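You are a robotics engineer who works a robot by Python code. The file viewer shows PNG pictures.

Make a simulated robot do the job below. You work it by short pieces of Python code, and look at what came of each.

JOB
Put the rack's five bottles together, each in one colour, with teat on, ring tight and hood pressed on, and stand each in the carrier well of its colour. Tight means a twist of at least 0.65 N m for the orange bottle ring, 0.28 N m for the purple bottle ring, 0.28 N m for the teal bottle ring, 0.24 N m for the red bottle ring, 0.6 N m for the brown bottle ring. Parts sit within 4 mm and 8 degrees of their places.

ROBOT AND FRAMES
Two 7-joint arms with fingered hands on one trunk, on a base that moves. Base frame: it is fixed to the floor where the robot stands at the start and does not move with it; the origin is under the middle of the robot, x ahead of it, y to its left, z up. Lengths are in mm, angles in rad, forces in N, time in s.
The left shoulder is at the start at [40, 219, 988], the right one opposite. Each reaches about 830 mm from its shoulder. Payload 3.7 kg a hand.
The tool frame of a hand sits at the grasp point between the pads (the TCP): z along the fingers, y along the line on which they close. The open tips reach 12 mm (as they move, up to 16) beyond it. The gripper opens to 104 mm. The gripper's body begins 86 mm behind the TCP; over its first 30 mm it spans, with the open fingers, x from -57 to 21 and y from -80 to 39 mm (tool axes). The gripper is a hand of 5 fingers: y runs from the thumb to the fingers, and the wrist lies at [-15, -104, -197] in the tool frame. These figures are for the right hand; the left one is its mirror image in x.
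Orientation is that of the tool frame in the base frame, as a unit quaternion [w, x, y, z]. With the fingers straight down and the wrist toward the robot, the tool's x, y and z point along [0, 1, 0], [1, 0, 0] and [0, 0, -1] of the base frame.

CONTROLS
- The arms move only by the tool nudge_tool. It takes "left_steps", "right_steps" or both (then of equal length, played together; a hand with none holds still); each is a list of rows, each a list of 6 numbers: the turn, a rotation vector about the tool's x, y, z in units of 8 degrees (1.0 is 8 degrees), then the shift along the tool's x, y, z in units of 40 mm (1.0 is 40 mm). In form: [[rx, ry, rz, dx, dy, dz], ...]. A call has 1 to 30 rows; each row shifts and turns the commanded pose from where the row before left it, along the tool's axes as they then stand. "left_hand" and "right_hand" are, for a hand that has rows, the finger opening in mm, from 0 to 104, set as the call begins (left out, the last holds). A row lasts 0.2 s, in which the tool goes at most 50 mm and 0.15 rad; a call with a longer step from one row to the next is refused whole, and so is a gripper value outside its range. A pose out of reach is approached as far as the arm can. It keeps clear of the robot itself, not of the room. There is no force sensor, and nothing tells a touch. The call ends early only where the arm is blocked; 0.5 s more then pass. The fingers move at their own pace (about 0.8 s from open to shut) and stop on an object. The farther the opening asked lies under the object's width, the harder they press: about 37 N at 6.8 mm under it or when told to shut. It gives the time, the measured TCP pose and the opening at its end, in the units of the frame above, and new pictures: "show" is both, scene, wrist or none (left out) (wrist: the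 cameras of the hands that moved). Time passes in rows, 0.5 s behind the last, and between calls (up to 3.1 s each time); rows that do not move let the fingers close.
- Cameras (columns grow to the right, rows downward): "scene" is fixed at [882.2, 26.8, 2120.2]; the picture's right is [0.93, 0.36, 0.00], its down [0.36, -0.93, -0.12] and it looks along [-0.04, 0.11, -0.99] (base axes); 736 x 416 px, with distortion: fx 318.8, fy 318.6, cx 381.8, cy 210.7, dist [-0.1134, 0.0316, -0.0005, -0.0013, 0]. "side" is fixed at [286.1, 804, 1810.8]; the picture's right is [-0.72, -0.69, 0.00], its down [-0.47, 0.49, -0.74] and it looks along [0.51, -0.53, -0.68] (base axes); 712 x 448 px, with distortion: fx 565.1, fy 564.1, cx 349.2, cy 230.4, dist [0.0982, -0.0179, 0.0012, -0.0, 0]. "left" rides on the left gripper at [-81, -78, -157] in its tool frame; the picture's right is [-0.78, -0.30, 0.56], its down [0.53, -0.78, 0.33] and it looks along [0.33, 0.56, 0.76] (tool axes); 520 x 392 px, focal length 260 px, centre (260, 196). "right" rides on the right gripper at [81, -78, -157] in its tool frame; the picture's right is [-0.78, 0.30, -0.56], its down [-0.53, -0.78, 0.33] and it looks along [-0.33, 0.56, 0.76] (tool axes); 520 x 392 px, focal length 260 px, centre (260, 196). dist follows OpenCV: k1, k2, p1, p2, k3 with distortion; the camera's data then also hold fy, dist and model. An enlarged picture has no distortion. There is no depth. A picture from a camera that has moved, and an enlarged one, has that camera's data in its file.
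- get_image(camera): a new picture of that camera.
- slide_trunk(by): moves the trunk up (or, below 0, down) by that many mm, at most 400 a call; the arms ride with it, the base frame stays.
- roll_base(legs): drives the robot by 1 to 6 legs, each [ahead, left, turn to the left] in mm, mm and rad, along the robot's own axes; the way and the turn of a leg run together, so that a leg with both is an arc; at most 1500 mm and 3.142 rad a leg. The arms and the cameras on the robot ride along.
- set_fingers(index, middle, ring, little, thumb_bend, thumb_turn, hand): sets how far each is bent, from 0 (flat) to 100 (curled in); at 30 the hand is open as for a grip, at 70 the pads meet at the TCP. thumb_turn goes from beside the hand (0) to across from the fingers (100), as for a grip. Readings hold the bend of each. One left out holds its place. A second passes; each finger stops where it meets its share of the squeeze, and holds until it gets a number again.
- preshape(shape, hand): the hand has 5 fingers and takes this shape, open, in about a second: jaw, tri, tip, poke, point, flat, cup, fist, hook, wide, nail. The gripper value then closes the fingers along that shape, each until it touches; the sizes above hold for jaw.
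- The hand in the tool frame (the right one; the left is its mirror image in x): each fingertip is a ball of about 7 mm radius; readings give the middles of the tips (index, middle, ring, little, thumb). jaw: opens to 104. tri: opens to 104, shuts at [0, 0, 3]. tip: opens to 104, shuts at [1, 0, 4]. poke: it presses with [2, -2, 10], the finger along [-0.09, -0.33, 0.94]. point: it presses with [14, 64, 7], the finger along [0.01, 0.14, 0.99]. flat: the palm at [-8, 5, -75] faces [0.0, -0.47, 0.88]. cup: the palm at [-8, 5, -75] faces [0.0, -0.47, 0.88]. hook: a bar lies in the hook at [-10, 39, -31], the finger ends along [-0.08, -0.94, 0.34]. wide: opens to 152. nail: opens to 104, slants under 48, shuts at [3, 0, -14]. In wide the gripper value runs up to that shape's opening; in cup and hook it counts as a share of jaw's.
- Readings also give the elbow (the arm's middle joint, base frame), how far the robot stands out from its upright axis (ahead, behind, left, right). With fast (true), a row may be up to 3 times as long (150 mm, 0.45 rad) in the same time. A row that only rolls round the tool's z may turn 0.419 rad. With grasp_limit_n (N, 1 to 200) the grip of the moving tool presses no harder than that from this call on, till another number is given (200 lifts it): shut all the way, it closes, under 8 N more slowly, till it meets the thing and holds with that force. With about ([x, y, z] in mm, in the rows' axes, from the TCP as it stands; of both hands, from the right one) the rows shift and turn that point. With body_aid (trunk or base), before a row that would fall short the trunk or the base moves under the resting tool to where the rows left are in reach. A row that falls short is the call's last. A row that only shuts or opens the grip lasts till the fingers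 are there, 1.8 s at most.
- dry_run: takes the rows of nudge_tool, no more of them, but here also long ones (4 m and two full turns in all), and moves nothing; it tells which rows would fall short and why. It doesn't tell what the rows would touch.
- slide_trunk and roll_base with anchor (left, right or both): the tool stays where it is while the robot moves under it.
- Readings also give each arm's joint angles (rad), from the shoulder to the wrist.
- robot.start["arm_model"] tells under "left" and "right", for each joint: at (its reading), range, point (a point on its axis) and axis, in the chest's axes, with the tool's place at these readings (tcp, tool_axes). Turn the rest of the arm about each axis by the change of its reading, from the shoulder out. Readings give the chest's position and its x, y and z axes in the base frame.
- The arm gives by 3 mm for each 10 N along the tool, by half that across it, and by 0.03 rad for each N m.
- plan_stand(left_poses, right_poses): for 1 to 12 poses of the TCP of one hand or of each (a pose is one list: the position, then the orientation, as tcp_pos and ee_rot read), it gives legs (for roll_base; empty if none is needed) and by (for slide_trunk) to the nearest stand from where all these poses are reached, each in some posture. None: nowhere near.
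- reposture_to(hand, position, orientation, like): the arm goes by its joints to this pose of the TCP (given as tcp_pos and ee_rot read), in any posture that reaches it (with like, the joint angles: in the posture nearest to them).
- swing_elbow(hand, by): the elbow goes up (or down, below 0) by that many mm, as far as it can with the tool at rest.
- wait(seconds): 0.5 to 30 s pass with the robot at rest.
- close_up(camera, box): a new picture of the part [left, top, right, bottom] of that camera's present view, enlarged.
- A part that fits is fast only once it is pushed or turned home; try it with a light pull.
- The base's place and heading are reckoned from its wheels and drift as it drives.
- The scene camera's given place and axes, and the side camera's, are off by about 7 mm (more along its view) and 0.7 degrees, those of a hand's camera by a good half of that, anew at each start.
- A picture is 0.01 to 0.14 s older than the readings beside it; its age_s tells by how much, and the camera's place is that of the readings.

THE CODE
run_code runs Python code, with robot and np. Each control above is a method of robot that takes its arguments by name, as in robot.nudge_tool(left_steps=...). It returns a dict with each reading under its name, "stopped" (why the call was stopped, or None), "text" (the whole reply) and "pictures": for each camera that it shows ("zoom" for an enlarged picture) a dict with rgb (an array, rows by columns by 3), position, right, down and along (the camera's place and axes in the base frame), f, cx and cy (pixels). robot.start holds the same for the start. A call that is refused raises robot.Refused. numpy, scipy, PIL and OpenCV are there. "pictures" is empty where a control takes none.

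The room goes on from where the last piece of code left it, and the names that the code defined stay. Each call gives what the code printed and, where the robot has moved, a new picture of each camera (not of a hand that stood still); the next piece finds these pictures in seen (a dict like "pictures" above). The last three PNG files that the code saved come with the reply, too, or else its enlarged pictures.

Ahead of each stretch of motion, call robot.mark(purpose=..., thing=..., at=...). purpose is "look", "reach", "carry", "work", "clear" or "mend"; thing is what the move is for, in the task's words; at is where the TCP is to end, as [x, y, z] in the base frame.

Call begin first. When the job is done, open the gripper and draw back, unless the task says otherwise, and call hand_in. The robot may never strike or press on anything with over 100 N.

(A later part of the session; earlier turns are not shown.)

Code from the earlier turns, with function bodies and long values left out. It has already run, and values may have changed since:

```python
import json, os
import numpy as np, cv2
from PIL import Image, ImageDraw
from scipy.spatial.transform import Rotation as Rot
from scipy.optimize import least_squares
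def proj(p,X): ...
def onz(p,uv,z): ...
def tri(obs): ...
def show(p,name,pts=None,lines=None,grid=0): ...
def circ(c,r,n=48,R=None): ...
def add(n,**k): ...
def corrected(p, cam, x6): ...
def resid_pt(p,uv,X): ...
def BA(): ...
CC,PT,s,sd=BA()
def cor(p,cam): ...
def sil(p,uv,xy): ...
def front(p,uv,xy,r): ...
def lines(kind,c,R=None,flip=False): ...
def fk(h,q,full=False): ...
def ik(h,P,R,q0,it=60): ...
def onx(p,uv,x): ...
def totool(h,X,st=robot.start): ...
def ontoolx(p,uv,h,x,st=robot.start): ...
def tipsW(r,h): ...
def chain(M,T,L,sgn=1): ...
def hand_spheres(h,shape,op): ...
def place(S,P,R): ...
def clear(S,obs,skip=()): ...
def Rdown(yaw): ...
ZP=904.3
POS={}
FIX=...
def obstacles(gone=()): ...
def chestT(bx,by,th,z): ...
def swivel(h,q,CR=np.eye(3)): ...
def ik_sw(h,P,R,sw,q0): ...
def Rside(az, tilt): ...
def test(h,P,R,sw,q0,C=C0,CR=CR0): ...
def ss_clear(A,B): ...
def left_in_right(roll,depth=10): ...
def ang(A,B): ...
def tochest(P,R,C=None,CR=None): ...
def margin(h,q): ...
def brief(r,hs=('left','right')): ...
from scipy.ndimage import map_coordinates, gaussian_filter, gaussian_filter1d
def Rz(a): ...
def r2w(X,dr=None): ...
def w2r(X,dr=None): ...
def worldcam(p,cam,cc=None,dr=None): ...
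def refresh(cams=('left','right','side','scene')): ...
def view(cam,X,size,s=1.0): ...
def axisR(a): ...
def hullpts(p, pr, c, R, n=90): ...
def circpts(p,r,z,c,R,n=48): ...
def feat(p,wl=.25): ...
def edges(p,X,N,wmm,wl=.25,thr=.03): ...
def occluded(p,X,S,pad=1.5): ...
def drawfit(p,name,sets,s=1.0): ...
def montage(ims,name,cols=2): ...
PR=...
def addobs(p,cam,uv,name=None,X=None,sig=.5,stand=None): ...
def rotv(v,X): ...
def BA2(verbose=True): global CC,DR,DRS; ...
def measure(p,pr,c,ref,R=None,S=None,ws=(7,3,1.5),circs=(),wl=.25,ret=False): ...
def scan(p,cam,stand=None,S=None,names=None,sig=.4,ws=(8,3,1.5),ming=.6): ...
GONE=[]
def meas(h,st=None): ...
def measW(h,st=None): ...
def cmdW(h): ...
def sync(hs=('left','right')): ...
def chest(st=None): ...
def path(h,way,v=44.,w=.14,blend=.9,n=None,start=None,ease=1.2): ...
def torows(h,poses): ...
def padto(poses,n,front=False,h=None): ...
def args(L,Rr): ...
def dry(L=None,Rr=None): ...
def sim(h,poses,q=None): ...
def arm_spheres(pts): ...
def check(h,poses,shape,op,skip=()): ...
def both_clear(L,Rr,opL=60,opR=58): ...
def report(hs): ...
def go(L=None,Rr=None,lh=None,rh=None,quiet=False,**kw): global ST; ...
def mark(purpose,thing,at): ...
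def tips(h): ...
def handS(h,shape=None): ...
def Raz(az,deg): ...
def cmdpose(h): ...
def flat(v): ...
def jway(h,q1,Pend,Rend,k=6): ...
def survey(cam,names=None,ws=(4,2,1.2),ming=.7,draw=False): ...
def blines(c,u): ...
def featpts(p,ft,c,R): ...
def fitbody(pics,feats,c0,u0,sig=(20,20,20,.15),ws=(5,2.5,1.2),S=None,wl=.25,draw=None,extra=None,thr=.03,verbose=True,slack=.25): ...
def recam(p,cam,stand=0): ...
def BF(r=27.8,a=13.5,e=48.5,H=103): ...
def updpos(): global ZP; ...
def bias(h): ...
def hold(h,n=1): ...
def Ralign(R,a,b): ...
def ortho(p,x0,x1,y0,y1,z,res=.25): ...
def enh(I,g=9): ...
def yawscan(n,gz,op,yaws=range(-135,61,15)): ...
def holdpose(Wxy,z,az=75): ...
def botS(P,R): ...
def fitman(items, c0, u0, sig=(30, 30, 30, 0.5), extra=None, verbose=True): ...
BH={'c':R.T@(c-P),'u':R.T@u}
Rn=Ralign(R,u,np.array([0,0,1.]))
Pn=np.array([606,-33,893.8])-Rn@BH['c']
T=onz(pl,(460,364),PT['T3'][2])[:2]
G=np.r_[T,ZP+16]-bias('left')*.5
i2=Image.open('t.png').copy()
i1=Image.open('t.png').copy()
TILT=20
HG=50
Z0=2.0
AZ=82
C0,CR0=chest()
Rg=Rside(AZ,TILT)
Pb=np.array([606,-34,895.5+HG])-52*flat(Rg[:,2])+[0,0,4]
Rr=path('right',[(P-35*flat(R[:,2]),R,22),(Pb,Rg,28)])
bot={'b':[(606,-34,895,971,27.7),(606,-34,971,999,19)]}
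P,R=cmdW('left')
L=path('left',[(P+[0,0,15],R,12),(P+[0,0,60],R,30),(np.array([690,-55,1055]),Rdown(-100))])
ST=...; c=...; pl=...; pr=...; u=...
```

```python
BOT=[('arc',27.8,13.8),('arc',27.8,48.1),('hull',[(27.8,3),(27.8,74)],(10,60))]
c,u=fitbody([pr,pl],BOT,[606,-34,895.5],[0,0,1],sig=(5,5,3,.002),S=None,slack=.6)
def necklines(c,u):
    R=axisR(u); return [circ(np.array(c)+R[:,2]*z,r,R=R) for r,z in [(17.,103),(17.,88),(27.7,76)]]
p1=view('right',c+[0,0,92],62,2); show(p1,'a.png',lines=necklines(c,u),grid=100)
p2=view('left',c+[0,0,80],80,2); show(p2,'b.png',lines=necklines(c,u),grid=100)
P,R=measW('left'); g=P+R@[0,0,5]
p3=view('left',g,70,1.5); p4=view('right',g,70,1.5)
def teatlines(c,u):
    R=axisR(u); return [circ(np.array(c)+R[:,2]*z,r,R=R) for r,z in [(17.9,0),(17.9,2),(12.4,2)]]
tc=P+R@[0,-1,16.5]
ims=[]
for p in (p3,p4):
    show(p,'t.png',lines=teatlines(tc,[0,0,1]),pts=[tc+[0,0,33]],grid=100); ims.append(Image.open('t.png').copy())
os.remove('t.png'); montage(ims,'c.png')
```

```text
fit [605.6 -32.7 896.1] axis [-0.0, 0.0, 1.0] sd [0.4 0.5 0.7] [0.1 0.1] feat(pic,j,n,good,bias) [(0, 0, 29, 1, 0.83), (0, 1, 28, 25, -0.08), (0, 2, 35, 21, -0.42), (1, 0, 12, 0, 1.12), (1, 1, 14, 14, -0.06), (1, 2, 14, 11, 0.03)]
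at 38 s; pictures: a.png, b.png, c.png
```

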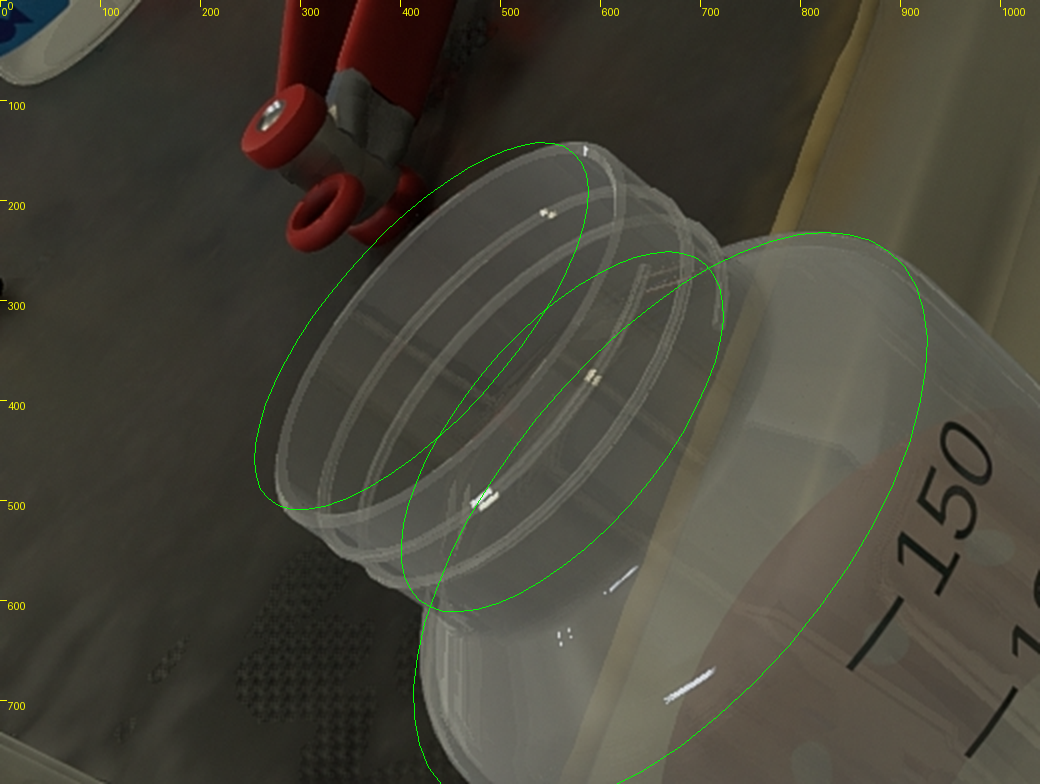

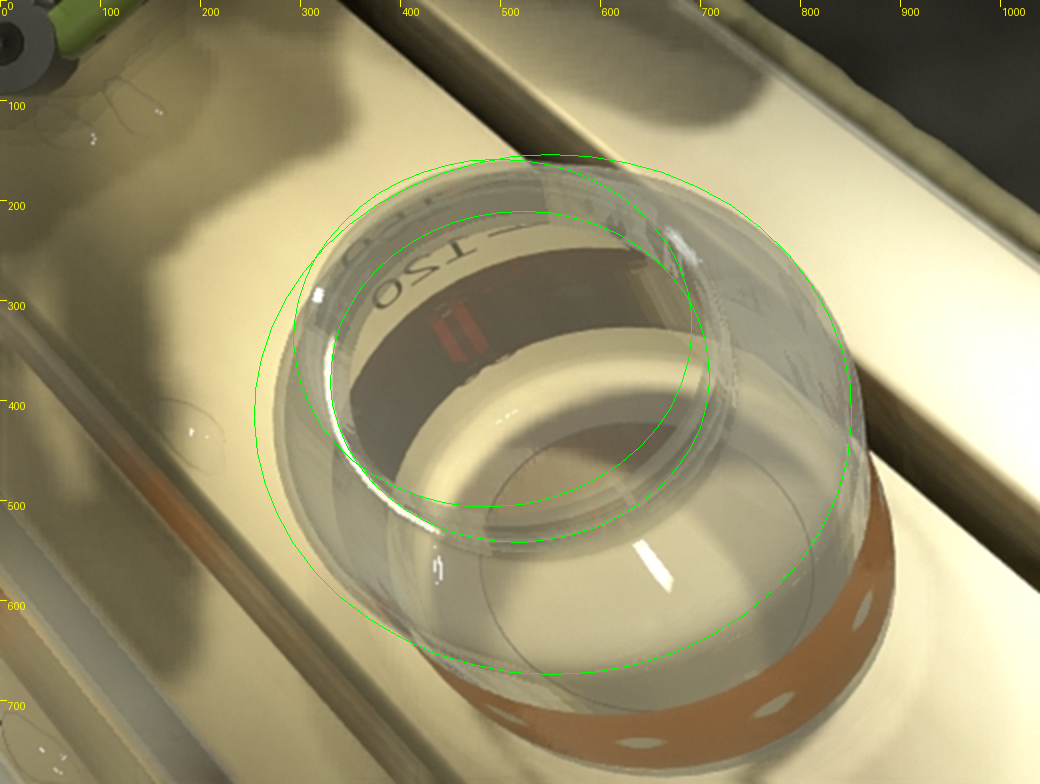

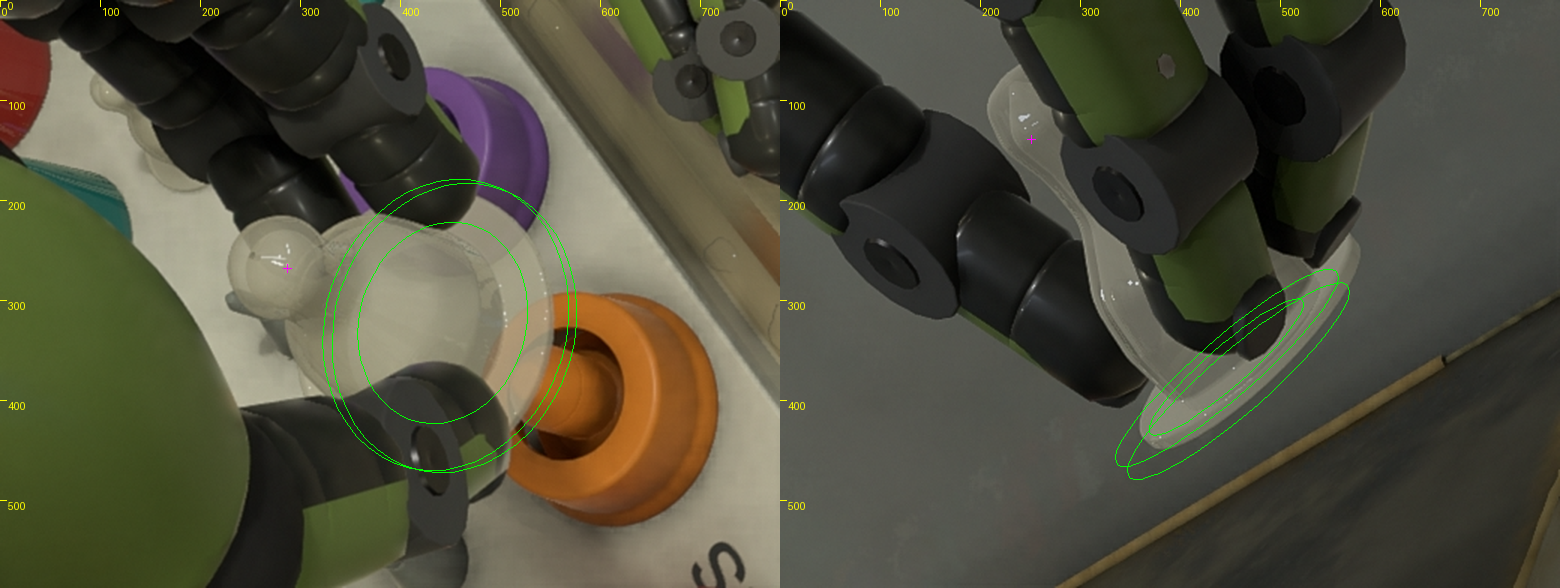

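```python
def fitcirc(items,c0,r0,u0=(0,0,1),tilt=1e-4,rs=1.0,verbose=True):
    R0=axisR(u0)
    def f(x,full=True):
        Rb=R0@Rot.from_rotvec([x[4],x[5],0]).as_matrix(); X=circ(np.array(c0)+x[:3],r0+x[3],720,Rb); r=[]
        for p,uvs in items:
            q=proj(p,X); k=p['f']/((X.mean(0)-p['position'])@p['along'])
            for uv in uvs:
                i=np.argmin(np.linalg.norm(q[:-1]-uv,axis=1)); t=q[i+1]-q[i-1 if i else -2]; t/=np.linalg.norm(t); w=np.array(uv)-q[i]; r.append((t[0]*w[1]-t[1]*w[0])/k)
        r=np.array(r)
        return np.r_[r/.3,x[:3]/10,x[3]/rs,x[4:]/tilt] if full else r
    s=least_squares(f,np.zeros(6),x_scale=[1,1,1,1,.02,.02],loss='soft_l1'); x=s.x; u=(R0@Rot.from_rotvec([x[4],x[5],0]).as_matrix())[:,2]
    if verbose: print('circle',(c0+x[:3]).round(1),'r %.2f'%(r0+x[3]),'axis',u.round(3),'rms %.2f'%np.sqrt((f(x,False)**2).mean()))
    return c0+x[:3],r0+x[3],u
def autopts(p,ft,c,u,w=1.5,wl=.25,thr=.03,S=None):
    R=axisR(u); L,N=featpts(p,ft,np.array(c),R); X=L@R.T+c; uv,ok,k=edges(p,X,N,w,wl,thr)
    if S is not None: ok&=~occluded(p,X,S)
    return uv[ok]
for h_ in (12.5,48.1):
    fitcirc([(p,autopts(p,('arc',27.8,h_),c,u)) for p in (pr,pl)],c+[0,0,h_],27.8)
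rim=[(277,470),(290,505),(330,527),(583,143),(617,175),(625,215),(400,250),(480,180),(500,428),(570,335),(420,495)]
fitcirc([(p1,rim)],c+[0,0,100.5],17.3,rs=3)
ps=view('scene',c+[0,0,80],100,1.0); pd=view('side',c+[0,0,80],100,1.0)
I=p2['rgb'].astype(float); E=np.clip(128+6*(gaussian_filter(I.mean(2),1)-gaussian_filter(I.mean(2),8)),0,255).astype(np.uint8)
q=dict(p2); q['rgb']=np.stack([E]*3,2); show(q,'a.png',grid=100)
ims=[]
for p in (ps,pd):
    show(p,'t.png',lines=[circ(c+[0,0,100.5],17.4)],grid=100); ims.append(Image.open('t.png').copy())
os.remove('t.png'); montage(ims,'b.png')
```

```text
circle [606.4 -32.6 907.5] r 28.21 axis [ 0. -0.  1.] rms 0.31
circle [606.  -32.8 944.1] r 27.67 axis [ 0. -0.  1.] rms 0.35
circle [605.4 -34.6 997.5] r 17.62 axis [-0.  0.  1.] rms 0.19
at 38 s; pictures: a.png, b.png
```

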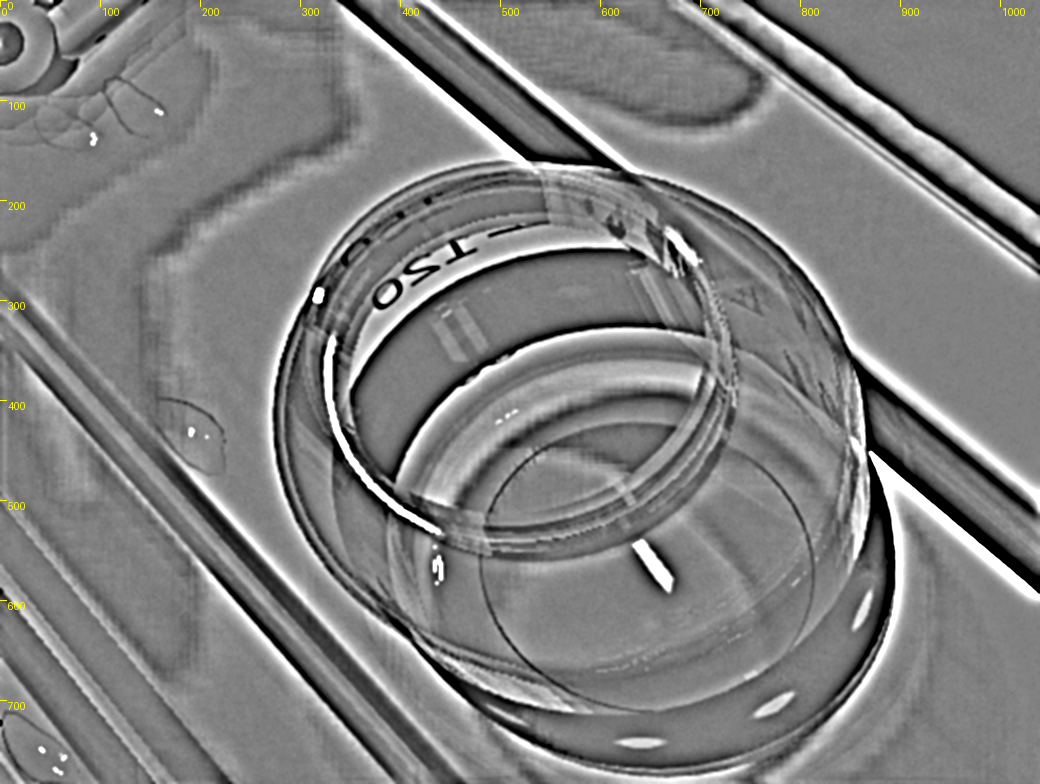

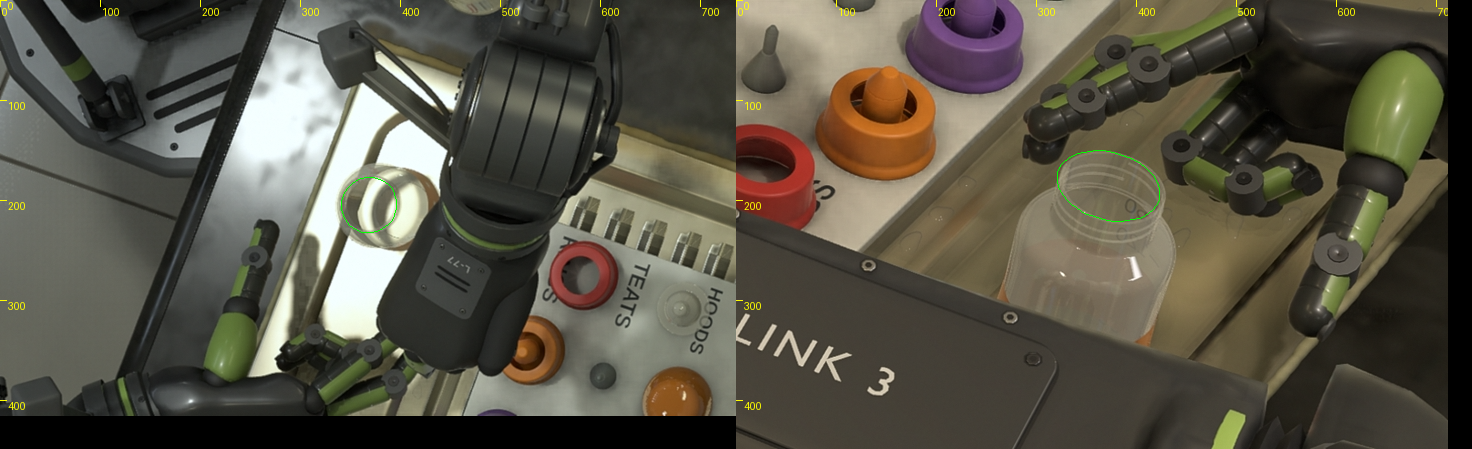

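```python
HB=101.2; ZB=895.4
BOT=[('arc',27.8,12.8),('arc',27.8,48.5),('hull',[(27.6,3),(27.6,74)],(10,60))]
ball,e=tri([(p3,(275,267)),(p4,(243,106))]); print(ball,e)
fc,fr,fu=fitcirc([(p3,[(553,320),(546,370),(541,262),(520,222),(490,201),(301,365),(525,410)]),(p4,[(360,432),(385,448),(450,412),(520,348),(570,285),(580,252)])],tc+[0,0,1],17.9,tilt=.15,rs=.3)
ax=(ball-fc)/np.linalg.norm(ball-fc); print(np.linalg.norm(ball-fc),ax)
P,R=measW('left'); print('in hand',R.T@(fc-P),R.T@ax,R.T@fu)
p3=view('left',fc+[0,0,12],50,1.5); p4=view('right',fc+[0,0,12],50,1.5); ims=[]
for p in (p3,p4):
    show(p,'t.png',lines=teatlines(fc-ax,ax),pts=[ball],grid=100); ims.append(Image.open('t.png').copy())
os.remove('t.png'); montage(ims,'a.png')
```

```text
[ 691.249  -54.501 1072.503] [0.9, 0.9]
circle [ 693.6  -55.2 1038.5] r 18.41 axis [-0.019  0.008  1.   ] rms 0.21
34.08731743492246 [-0.07   0.021  0.997]
in hand [ 3.405 -0.281 15.195] [-0.072 -0.006 -0.997] [-0.02  -0.002 -1.   ]
at 38 s; pictures: a.png
```

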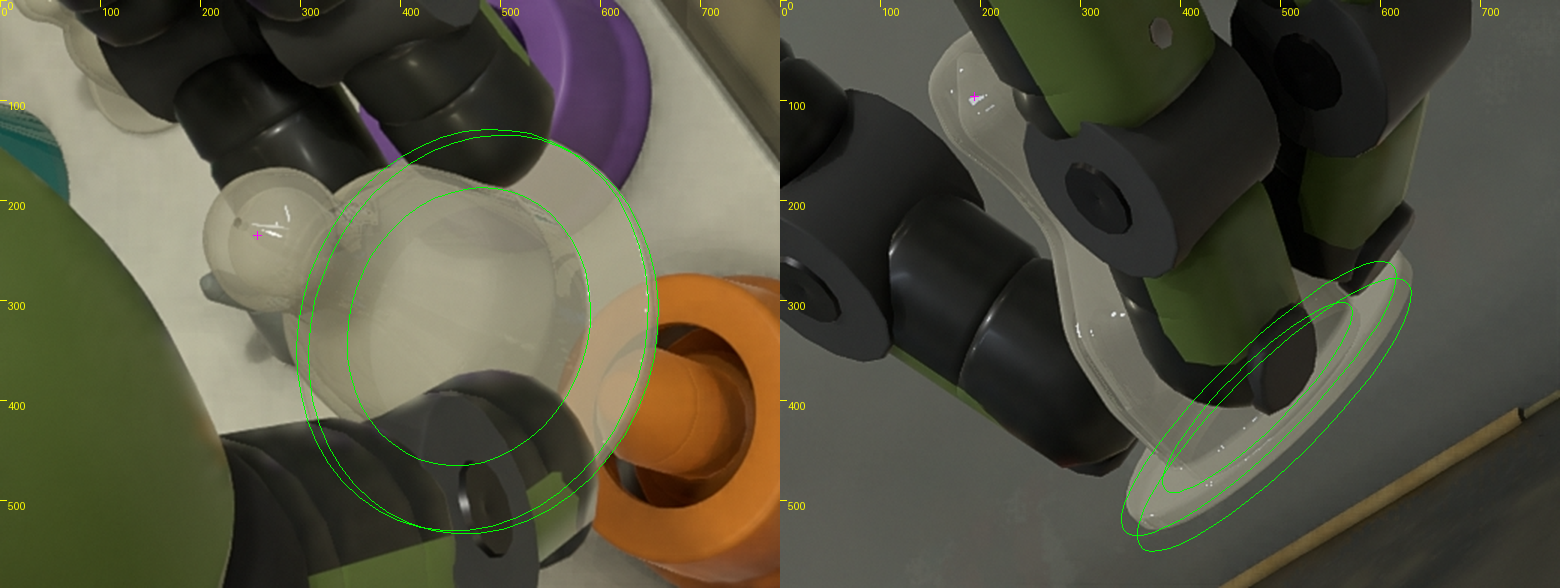

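```python
TH={'c':R.T@(fc-ax*.5-P),'u':R.T@((ax+fu)/np.linalg.norm(ax+fu))}
AZ=74; Rg=Rside(AZ,TILT); cW=np.array([605.8,-33,ZB])
G=cW+[0,0,HG]-Rg[:,2]*Z0-bias('right')*.5
Rr=path('right',[(G,Rg,20)])
print([clear(place(hand_spheres('right','tri',76),*x),bot)[0] for x in Rr],clear(place(hand_spheres('right','tri',56),*Rr[-1]),bot))
def placepose(H,target,yaw,up=np.array([0,0,1.])):
    R=Rdown(yaw); R=Ralign(R,R@H['u'],up); return np.array(target,float)-R@H['c'],R
Pl,Rl=placepose(TH,cW+[0,0,HB+12],-95)
L=path('left',[(Pl+[8,-2,22],Rl,30),(Pl,Rl,15)]); both_clear(L,Rr,16,76)
if dry(L,Rr):
    mark('carry','teat',Pl); go(L,Rr,rh=76)
    go(None,hold('right'),rh=0,grasp_limit_n=8); print(tips('right'),tips('left'))
    refresh(); S=np.vstack([handS('left'),handS('right')])
    P,R=measW('left'); tc=P+R@TH['c']; tu=R@TH['u']; m=cW+[0,0,HB]
    p3=view('left',m+[0,0,10],70,2); p4=view('right',m+[0,0,10],70,2)
    for p,n in ((p3,'a.png'),(p4,'b.png')): show(p,n,lines=teatlines(tc,tu)[:1]+[circ(m,17.6)],pts=[tc+tu*33],grid=100)
```

```text
[25.2, 14.0, 8.8, 9.0] (-0.8, 'b')
between hands min 46 at 5
dry: every row is in reach
t 39.5 stopped None chest z 1218.8
  left [ 603.2  -32.7 1024. ] err [ 0.2  0.4 -0.4] rot err mrad [ 6.  2. -1.] grip 14.6 q [ 1.34  1.15 -1.29  2.06  1.55 -1.04  0.04] elbow [ 646.  358. 1191.]
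  right [605.8 -34.7 948. ] err [0.1 0.6 2.1] rot err mrad [-1.  6.  3.] grip 76.8 q [ 0.63  0.11 -0.89  1.4  -1.69  0.71 -2.72] elbow [ 155. -195.  972.]
t 41.4 stopped None chest z 1218.9
  right [605.7 -34.8 948. ] err [-0.   0.5  2.1] rot err mrad [-1.  6.  3.] grip 47.9 q [ 0.63  0.11 -0.89  1.4  -1.69  0.71 -2.72] elbow [ 155. -195.  972.]
[[  8.3  29.1   3.7]
 [ -8.3  30.2   4.5]
 [-24.4  -7.3 -59.2]
 [-36.5  -7.8 -64.7]
 [ -0.3 -34.6   3.1]] [[ -8.6  12.3   3.5]
 [  8.5  15.    2.6]
 [ 25.1  -5.7 -63.2]
 [ 36.9  -5.8 -69.2]
 [  0.3 -16.2   2.7]]
at 41 s; pictures: scene, right, left, side, a.png, b.png
```

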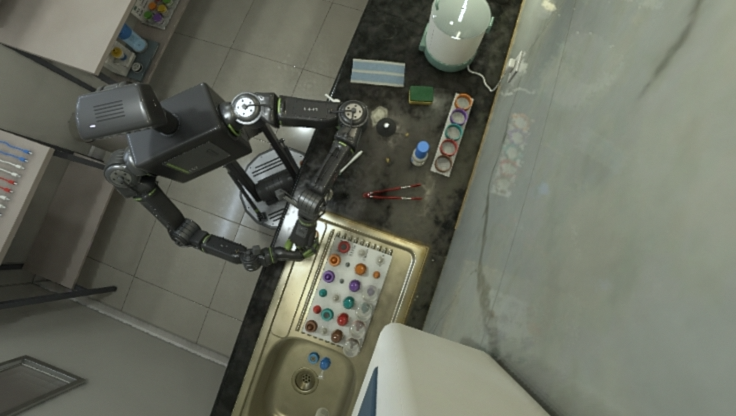

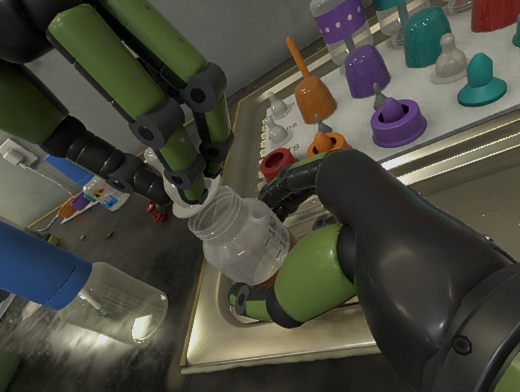

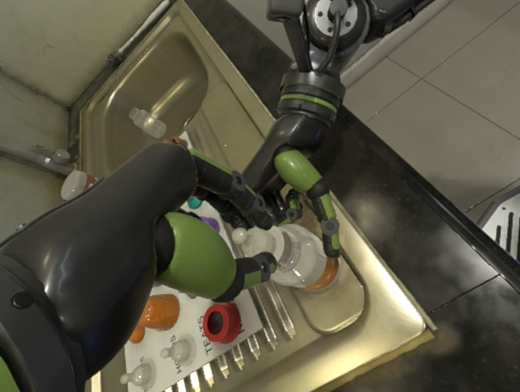

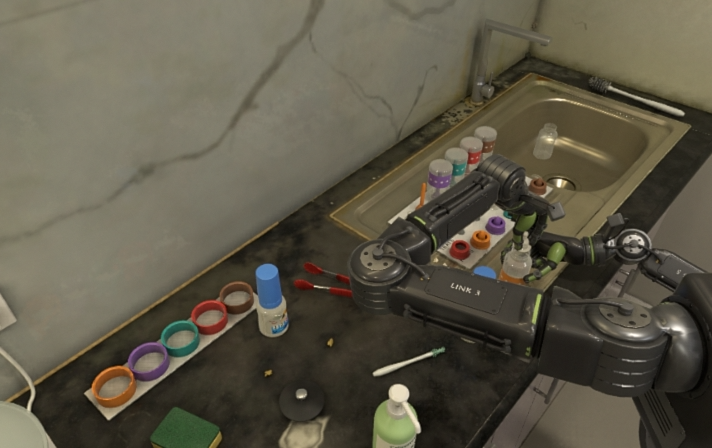

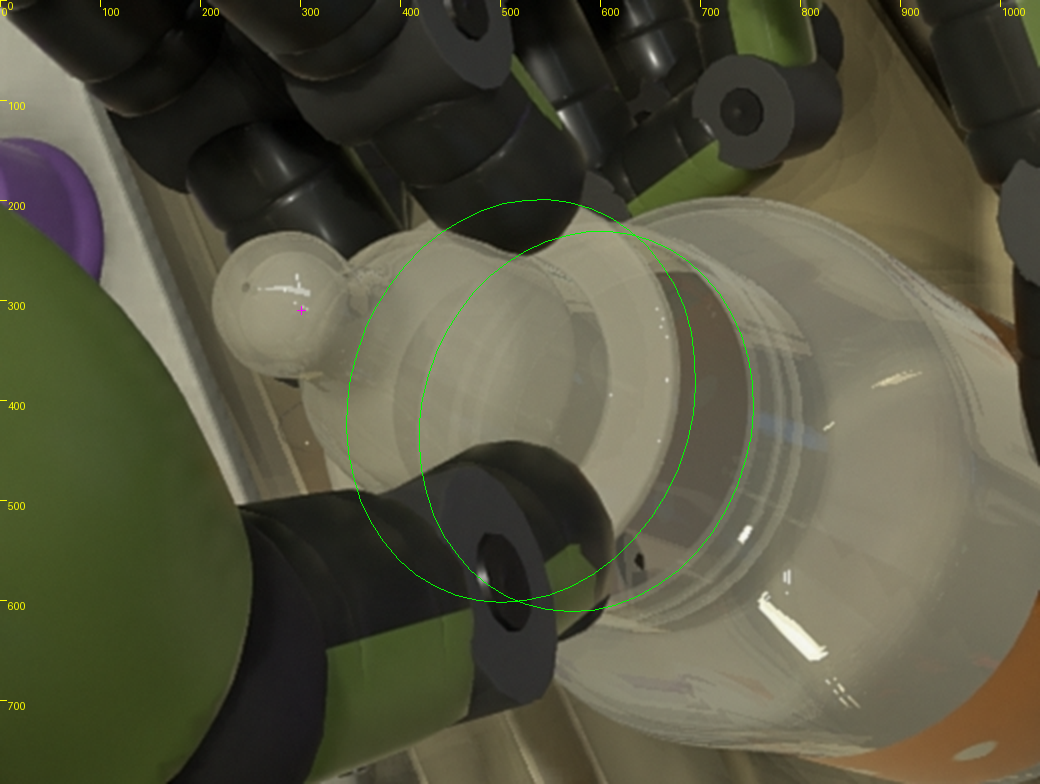

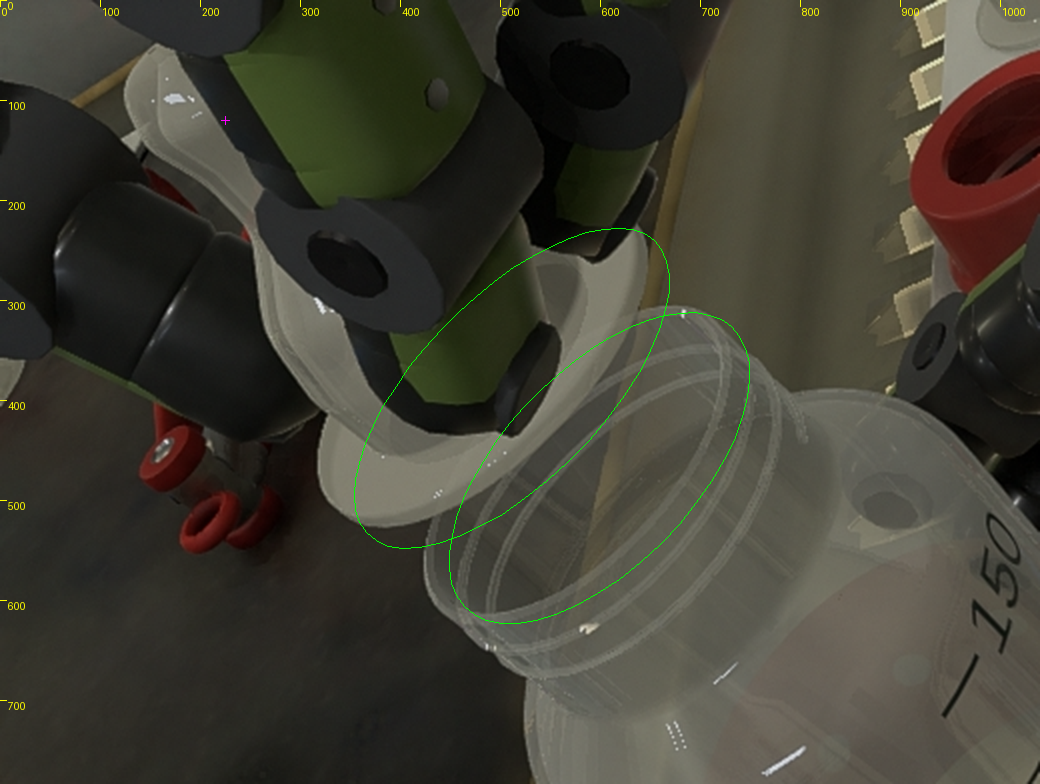

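```python
def cuv(p,uvs,c0,r,u0=(0,0,1),tilt=1e-4):
    cc,rr,uu=fitcirc([(p,uvs)],np.array(c0,float),r,u0,tilt=tilt,rs=.3,verbose=False); return proj(p,cc)[0]
fR=cuv(p4,[(318,460),(335,510),(385,527),(480,490),(560,415),(625,330),(648,260),(638,230)],tc,18.0,tilt=.05)
fL=cuv(p3,[(680,380),(672,300),(640,245),(590,210),(665,460),(625,525),(303,400),(320,460)],tc,18.0,tilt=.05)
mR=cuv(p4,[(425,560),(438,595),(480,620),(690,311),(722,340),(731,385),(645,311),(435,515),(560,598),(690,480)],m,17.6,tilt=.03)
F,e=tri([(p3,fL),(p4,fR)]); print('flange',F,e); Bl,e=tri([(p3,(284,303)),(p4,(190,100))]); print('ball',Bl,e,(Bl-F)/np.linalg.norm(Bl-F),np.linalg.norm(Bl-F))
pl=view('left',cW+[0,0,50],110,1.4); pr=view('right',cW+[0,0,65],110,1.4)
def enhp(p,g=6):
    I=p['rgb'].astype(float).mean(2); E=np.clip(128+g*(gaussian_filter(I,1)-gaussian_filter(I,8))*110/(gaussian_filter(I,8)+20),0,255).astype(np.uint8); q=dict(p); q['rgb']=np.stack([E]*3,2); return q
show(enhp(p3),'a.png',grid=100)
pd=view('side',m+[0,0,10],100,1.5); ps=view('scene',m,100,1.5)
show(pd,'b.png',lines=[circ(F,18),circ(m,17.6)],pts=[Bl],grid=100)
print('mouth from right cam at z',onz(p4,mR,996.6))
```

```text
flange [ 606.168  -32.736 1012.264] [0.2, 0.2]
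ball [ 605.754  -32.484 1044.459] [0.1, 0.1] [-0.013  0.008  1.   ] 32.19866910228826
mouth from right cam at z [607.596 -29.97  996.6  ]
at 41 s; pictures: a.png, b.png
```

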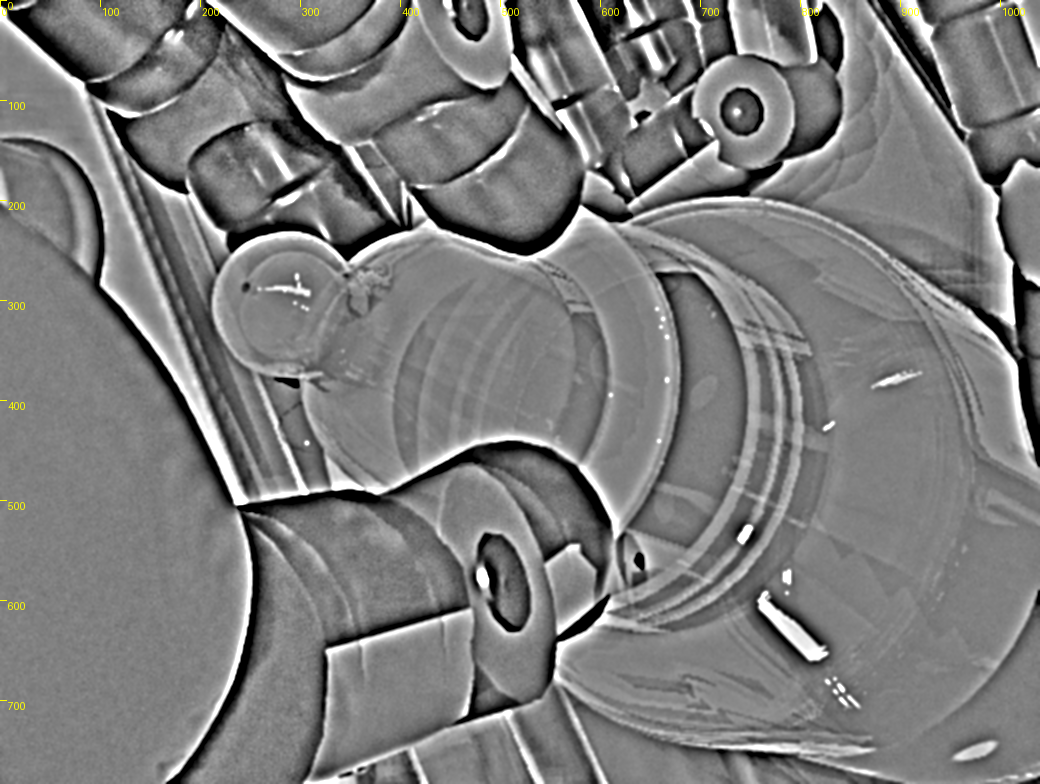

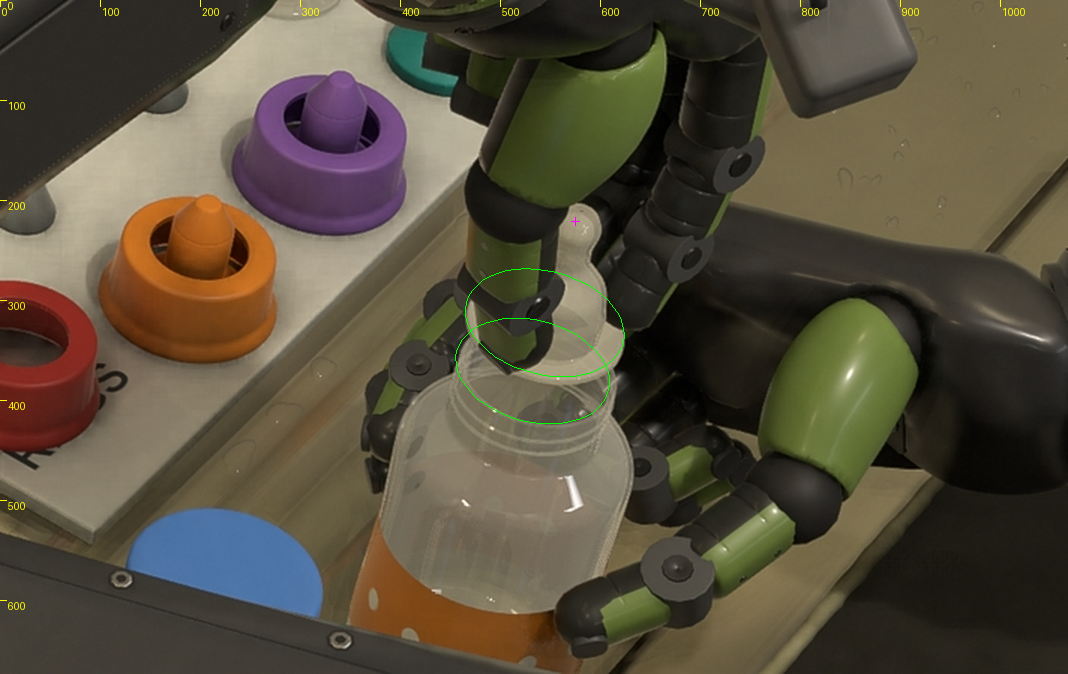

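```python
mL=cuv(p3,[(762,400),(750,322),(705,262),(650,236),(745,495),(690,568),(622,604)],m,17.6)
Mm,e=tri([(p3,mL),(p4,mR)]); print('mouth',Mm,e,'flange-mouth',F-Mm)
for n,X,o in (('x1ball',Bl,[(p3,'left',(284,303)),(p4,'right',(190,100)),(pd,'side',(576,227))]),('x1fl',F,[(p3,'left',fL),(p4,'right',fR)]),('x1m',Mm,[(p3,'left',mL),(p4,'right',mR),(pd,'side',(532,373))])):
    PT[n]=X.copy()
    for p,cam,uv in o: addobs(p,cam,uv,name=n,sig=.35 if cam!='side' else .5)
survey('right'); survey('left'); e=BA2(); updpos()
print(PT['x1ball'],PT['x1fl'],PT['x1m'],PT['x1fl']-PT['x1m'],measW('left')[0],ZP)
```

```text
mouth [604.581 -32.115 998.313] [0.6, 0.6] flange-mouth [ 1.587 -0.621 13.951]
right [('Horange', 3.9, -0.0), ('Rpurple', 2.5, -0.8), ('Hpurple', 4.1, -0.7)]
left []
scene [ 0.41  0.06 -0.31] [ -9.2   2.7 -11.3] sd [0.14 0.15 0.1 ] [3.1 2.8 1.7] rms 0.6
side [ 0.1  -0.49 -0.18] [-6.  -0.7  0.4] sd [0.09 0.1  0.1 ] [2.1 1.8 2.2] rms 0.38
left [ 0.45 -0.04  0.05] [ 4.4  0.9 -1.2] sd [0.08 0.09 0.08] [0.5 0.6 0.6] rms 0.47
right [ 0.13  0.1  -0.27] [ 0.8 -1.6 -0.8] sd [0.09 0.09 0.07] [0.7 0.6 0.7] rms 0.57
drift [3.285 2.654] 0.004
outliers [('Rteal', 'right', np.int64(0), [3.2, 1.3]), ('Rbrown', 'right', np.int64(0), [0.3, 2.5])]
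[ 605.34   -32.28  1043.893] [ 605.864  -32.451 1011.713] [604.589 -31.778 997.679] [ 1.275 -0.673 14.033] [ 603.229  -32.86  1024.3  ] 903.4776908608055
at 41 s; pictures: 203_zoom.png, 204_zoom.png, 206_zoom.png
```

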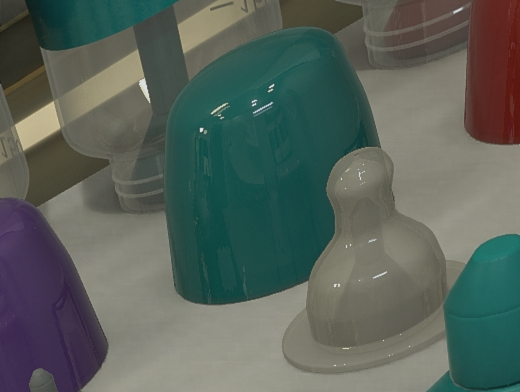

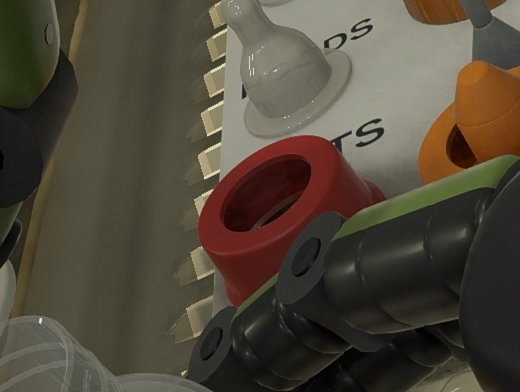

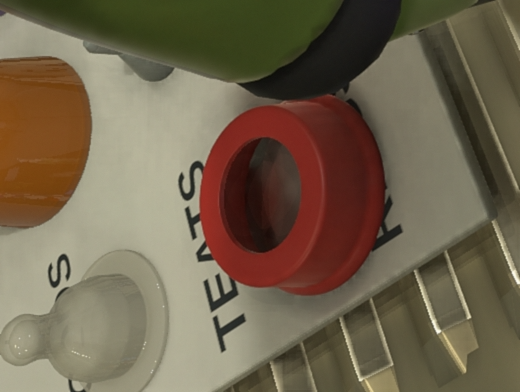

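```python
P,R=cmdW('left'); d=np.array([-1.3,.7,0])
L=path('left',[(P+d+[0,0,-6],R,7),(P+d+[0,0,-15.5],R,5)])
mark('carry','teat',L[-1][0]); go(L); report(['right']); print(tips('left'),tips('right'))
refresh(); m=PT['x1m']
p3=view('left',m+[0,0,6],60,1.5); p4=view('right',m+[0,0,6],60,1.5)
montage([Image.fromarray(p3['rgb']),Image.fromarray(p4['rgb'])],'a.png')
```

```text
t 42.7 stopped None chest z 1218.9
  left [ 601.7  -31.7 1012.1] err [0.2 0.7 3.2] rot err mrad [ 2.  2. -0.] grip 15.3 q [ 1.31  1.15 -1.3   2.07  1.52 -1.01  0.04] elbow [ 645.  359. 1188.]
t 42.7 stopped None chest z 1218.9
  right [605.4 -34.7 947.9] err [-0.1  0.6  2. ] rot err mrad [-1.  6.  3.] grip 47.5 q [ 0.63  0.1  -0.89  1.4  -1.69  0.71 -2.72] elbow [ 154. -199.  974.]
[[ -8.6  12.3   3.5]
 [  8.5  15.    2.6]
 [ 25.1  -5.7 -63.2]
 [ 36.9  -5.8 -69.2]
 [  0.3 -16.2   2.7]] [[  8.7  28.8   4.4]
 [ -8.3  30.2   4.5]
 [-24.9  -5.2 -65. ]
 [-36.9  -5.7 -70.6]
 [  0.1 -35.4   3. ]]
at 43 s; pictures: scene, left, side, a.png
```

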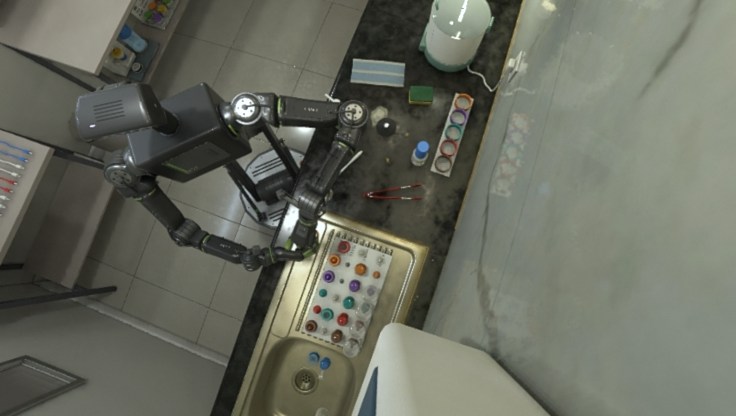

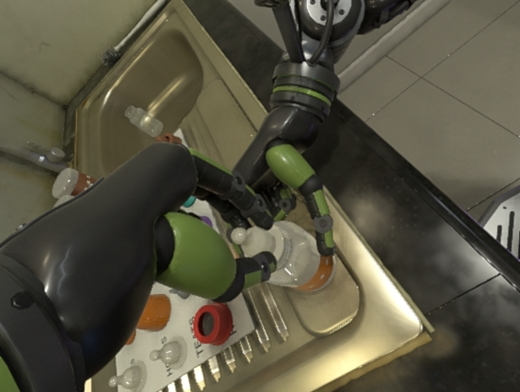

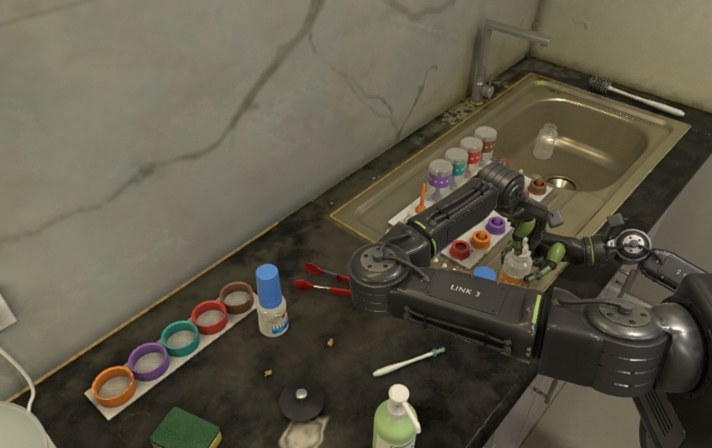

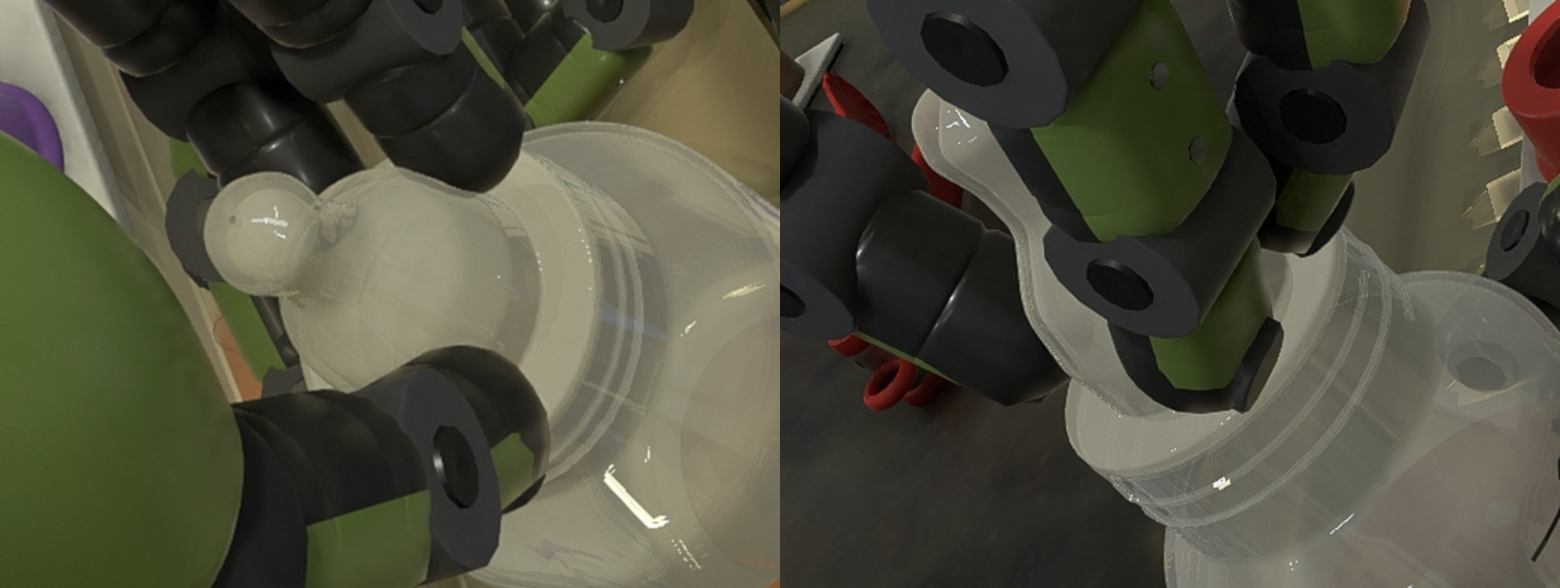

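```python
yawscan('ring_orange',15,52)
o=obstacles(GONE+['ring_orange']); S_=hand_spheres('left','tri',52)
best=max(range(-130,-20,4),key=lambda y:clear(place(S_,np.r_[POS['ring_orange'],ZP+15],Rdown(y)),o)[0]); print(best)
def both_clear(L,Rr,opL=60,opR=56):
    n=max(len(L or [1]),len(Rr or [1])); L=padto(L or [cmdW('left')],n); Rr=padto(Rr or [cmdW('right')],n)
    A=hand_spheres('left','tri',opL); B=hand_spheres('right','tri',opR)
    d=[round(ss_clear(place(A,*l),place(B,*r))) for l,r in zip(L,Rr)]; print('between hands min',min(d),'at',int(np.argmin(d)))
def setW(m,top): FIX['work']=[(m[0],m[1],ZB,m[2]-20,27.7),(m[0],m[1],m[2]-20,m[2]+min(top,8),23 if top>39 else 18.5),(m[0],m[1],m[2],m[2]+top,21 if top>41 else 12.5)]
setW(m,39)
P,R=cmdW('left'); T=POS['ring_orange']; y=best
L=[(P+[0,0,3],R),(P+[0,0,3.5],R)]
L+=path('left',[(P+[0,0,52],R,22),(np.r_[T+[-25,10],1052],Rdown(y)),(np.r_[T,968],Rdown(y),30)],start=L[-1])
check('left',L[3:],'tri',52); both_clear(L,None,52)
```

```text
ring_orange [(-135, 4), (-120, -4), (-105, -7), (-90, -6), (-75, -3), (-60, 0), (-45, 7), (-30, 4), (-15, -6), (0, -3), (15, -3), (30, 3), (45, -6), (60, -10)]
-42
left 12 rows; clear (12.2, 'work', 0) over top 52 arm 51.8 ik err 0.000 margin 0.46 q [ 1.32  0.9  -1.41  1.78  0.87 -1.2   1.03] elbow [ 661.  286. 1170.]
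between hands min 25 at 0
at 43 s; pictures: none, as the robot has not moved
```

```python
check('left',[(np.r_[T,ZP+15],Rdown(y))],'tri',52,skip=['ring_orange']); both_clear([(np.r_[T,ZP+15],Rdown(y))],None,52)
mark('reach','orange ring',np.r_[T,ZP+15]); go(L,lh=53)
survey('left',names=['Rorange','Rpurple','Rred','Horange']); refresh()
p4=view('right',m+[0,0,12],75,1.5); 
p3=view('left',PT['Rorange'],100,1.5); mm=measure(p3,PR['ring'],PT['Rorange']-[0,0,21],21,circs=[(12.8,21)],S=handS('left'),ws=(4,2,1.2))
print(onz(p3,mm['uv'],ZP+21),mm['good'])
show(p4,'t.png',lines=[circ(m+[0,0,1],18)],pts=[m+[0,0,33]],grid=100); i=Image.open('t.png').copy(); os.remove('t.png')
montage([drawfit(p3,None,mm['sets']),i],'a.png')
```

```text
left 1 rows; clear (9.2, 'ring_purple', 0) over top 2 arm 14.7 ik err 0.000 margin 0.77 q [ 1.2   0.88 -1.4   1.74  0.76 -1.13  1.06] elbow [ 655.  285. 1142.]
between hands min 18 at 0
t 46.3 stopped None chest z 1218.2
  left [719.4 -89.7 967. ] err [-2.2 -1.3 -1. ] rot err mrad [-2.  4. -4.] grip 52.9 q [ 1.32  0.91 -1.41  1.8   0.87 -1.2   1.04] elbow [ 658.  284. 1174.]
left [('Rorange', 0.4, -0.2), ('Rpurple', 0.4, 0.0)]
[721.887 -88.578 924.478] 0.9047619047619048
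at 46 s; pictures: scene, left, side, a.png
```

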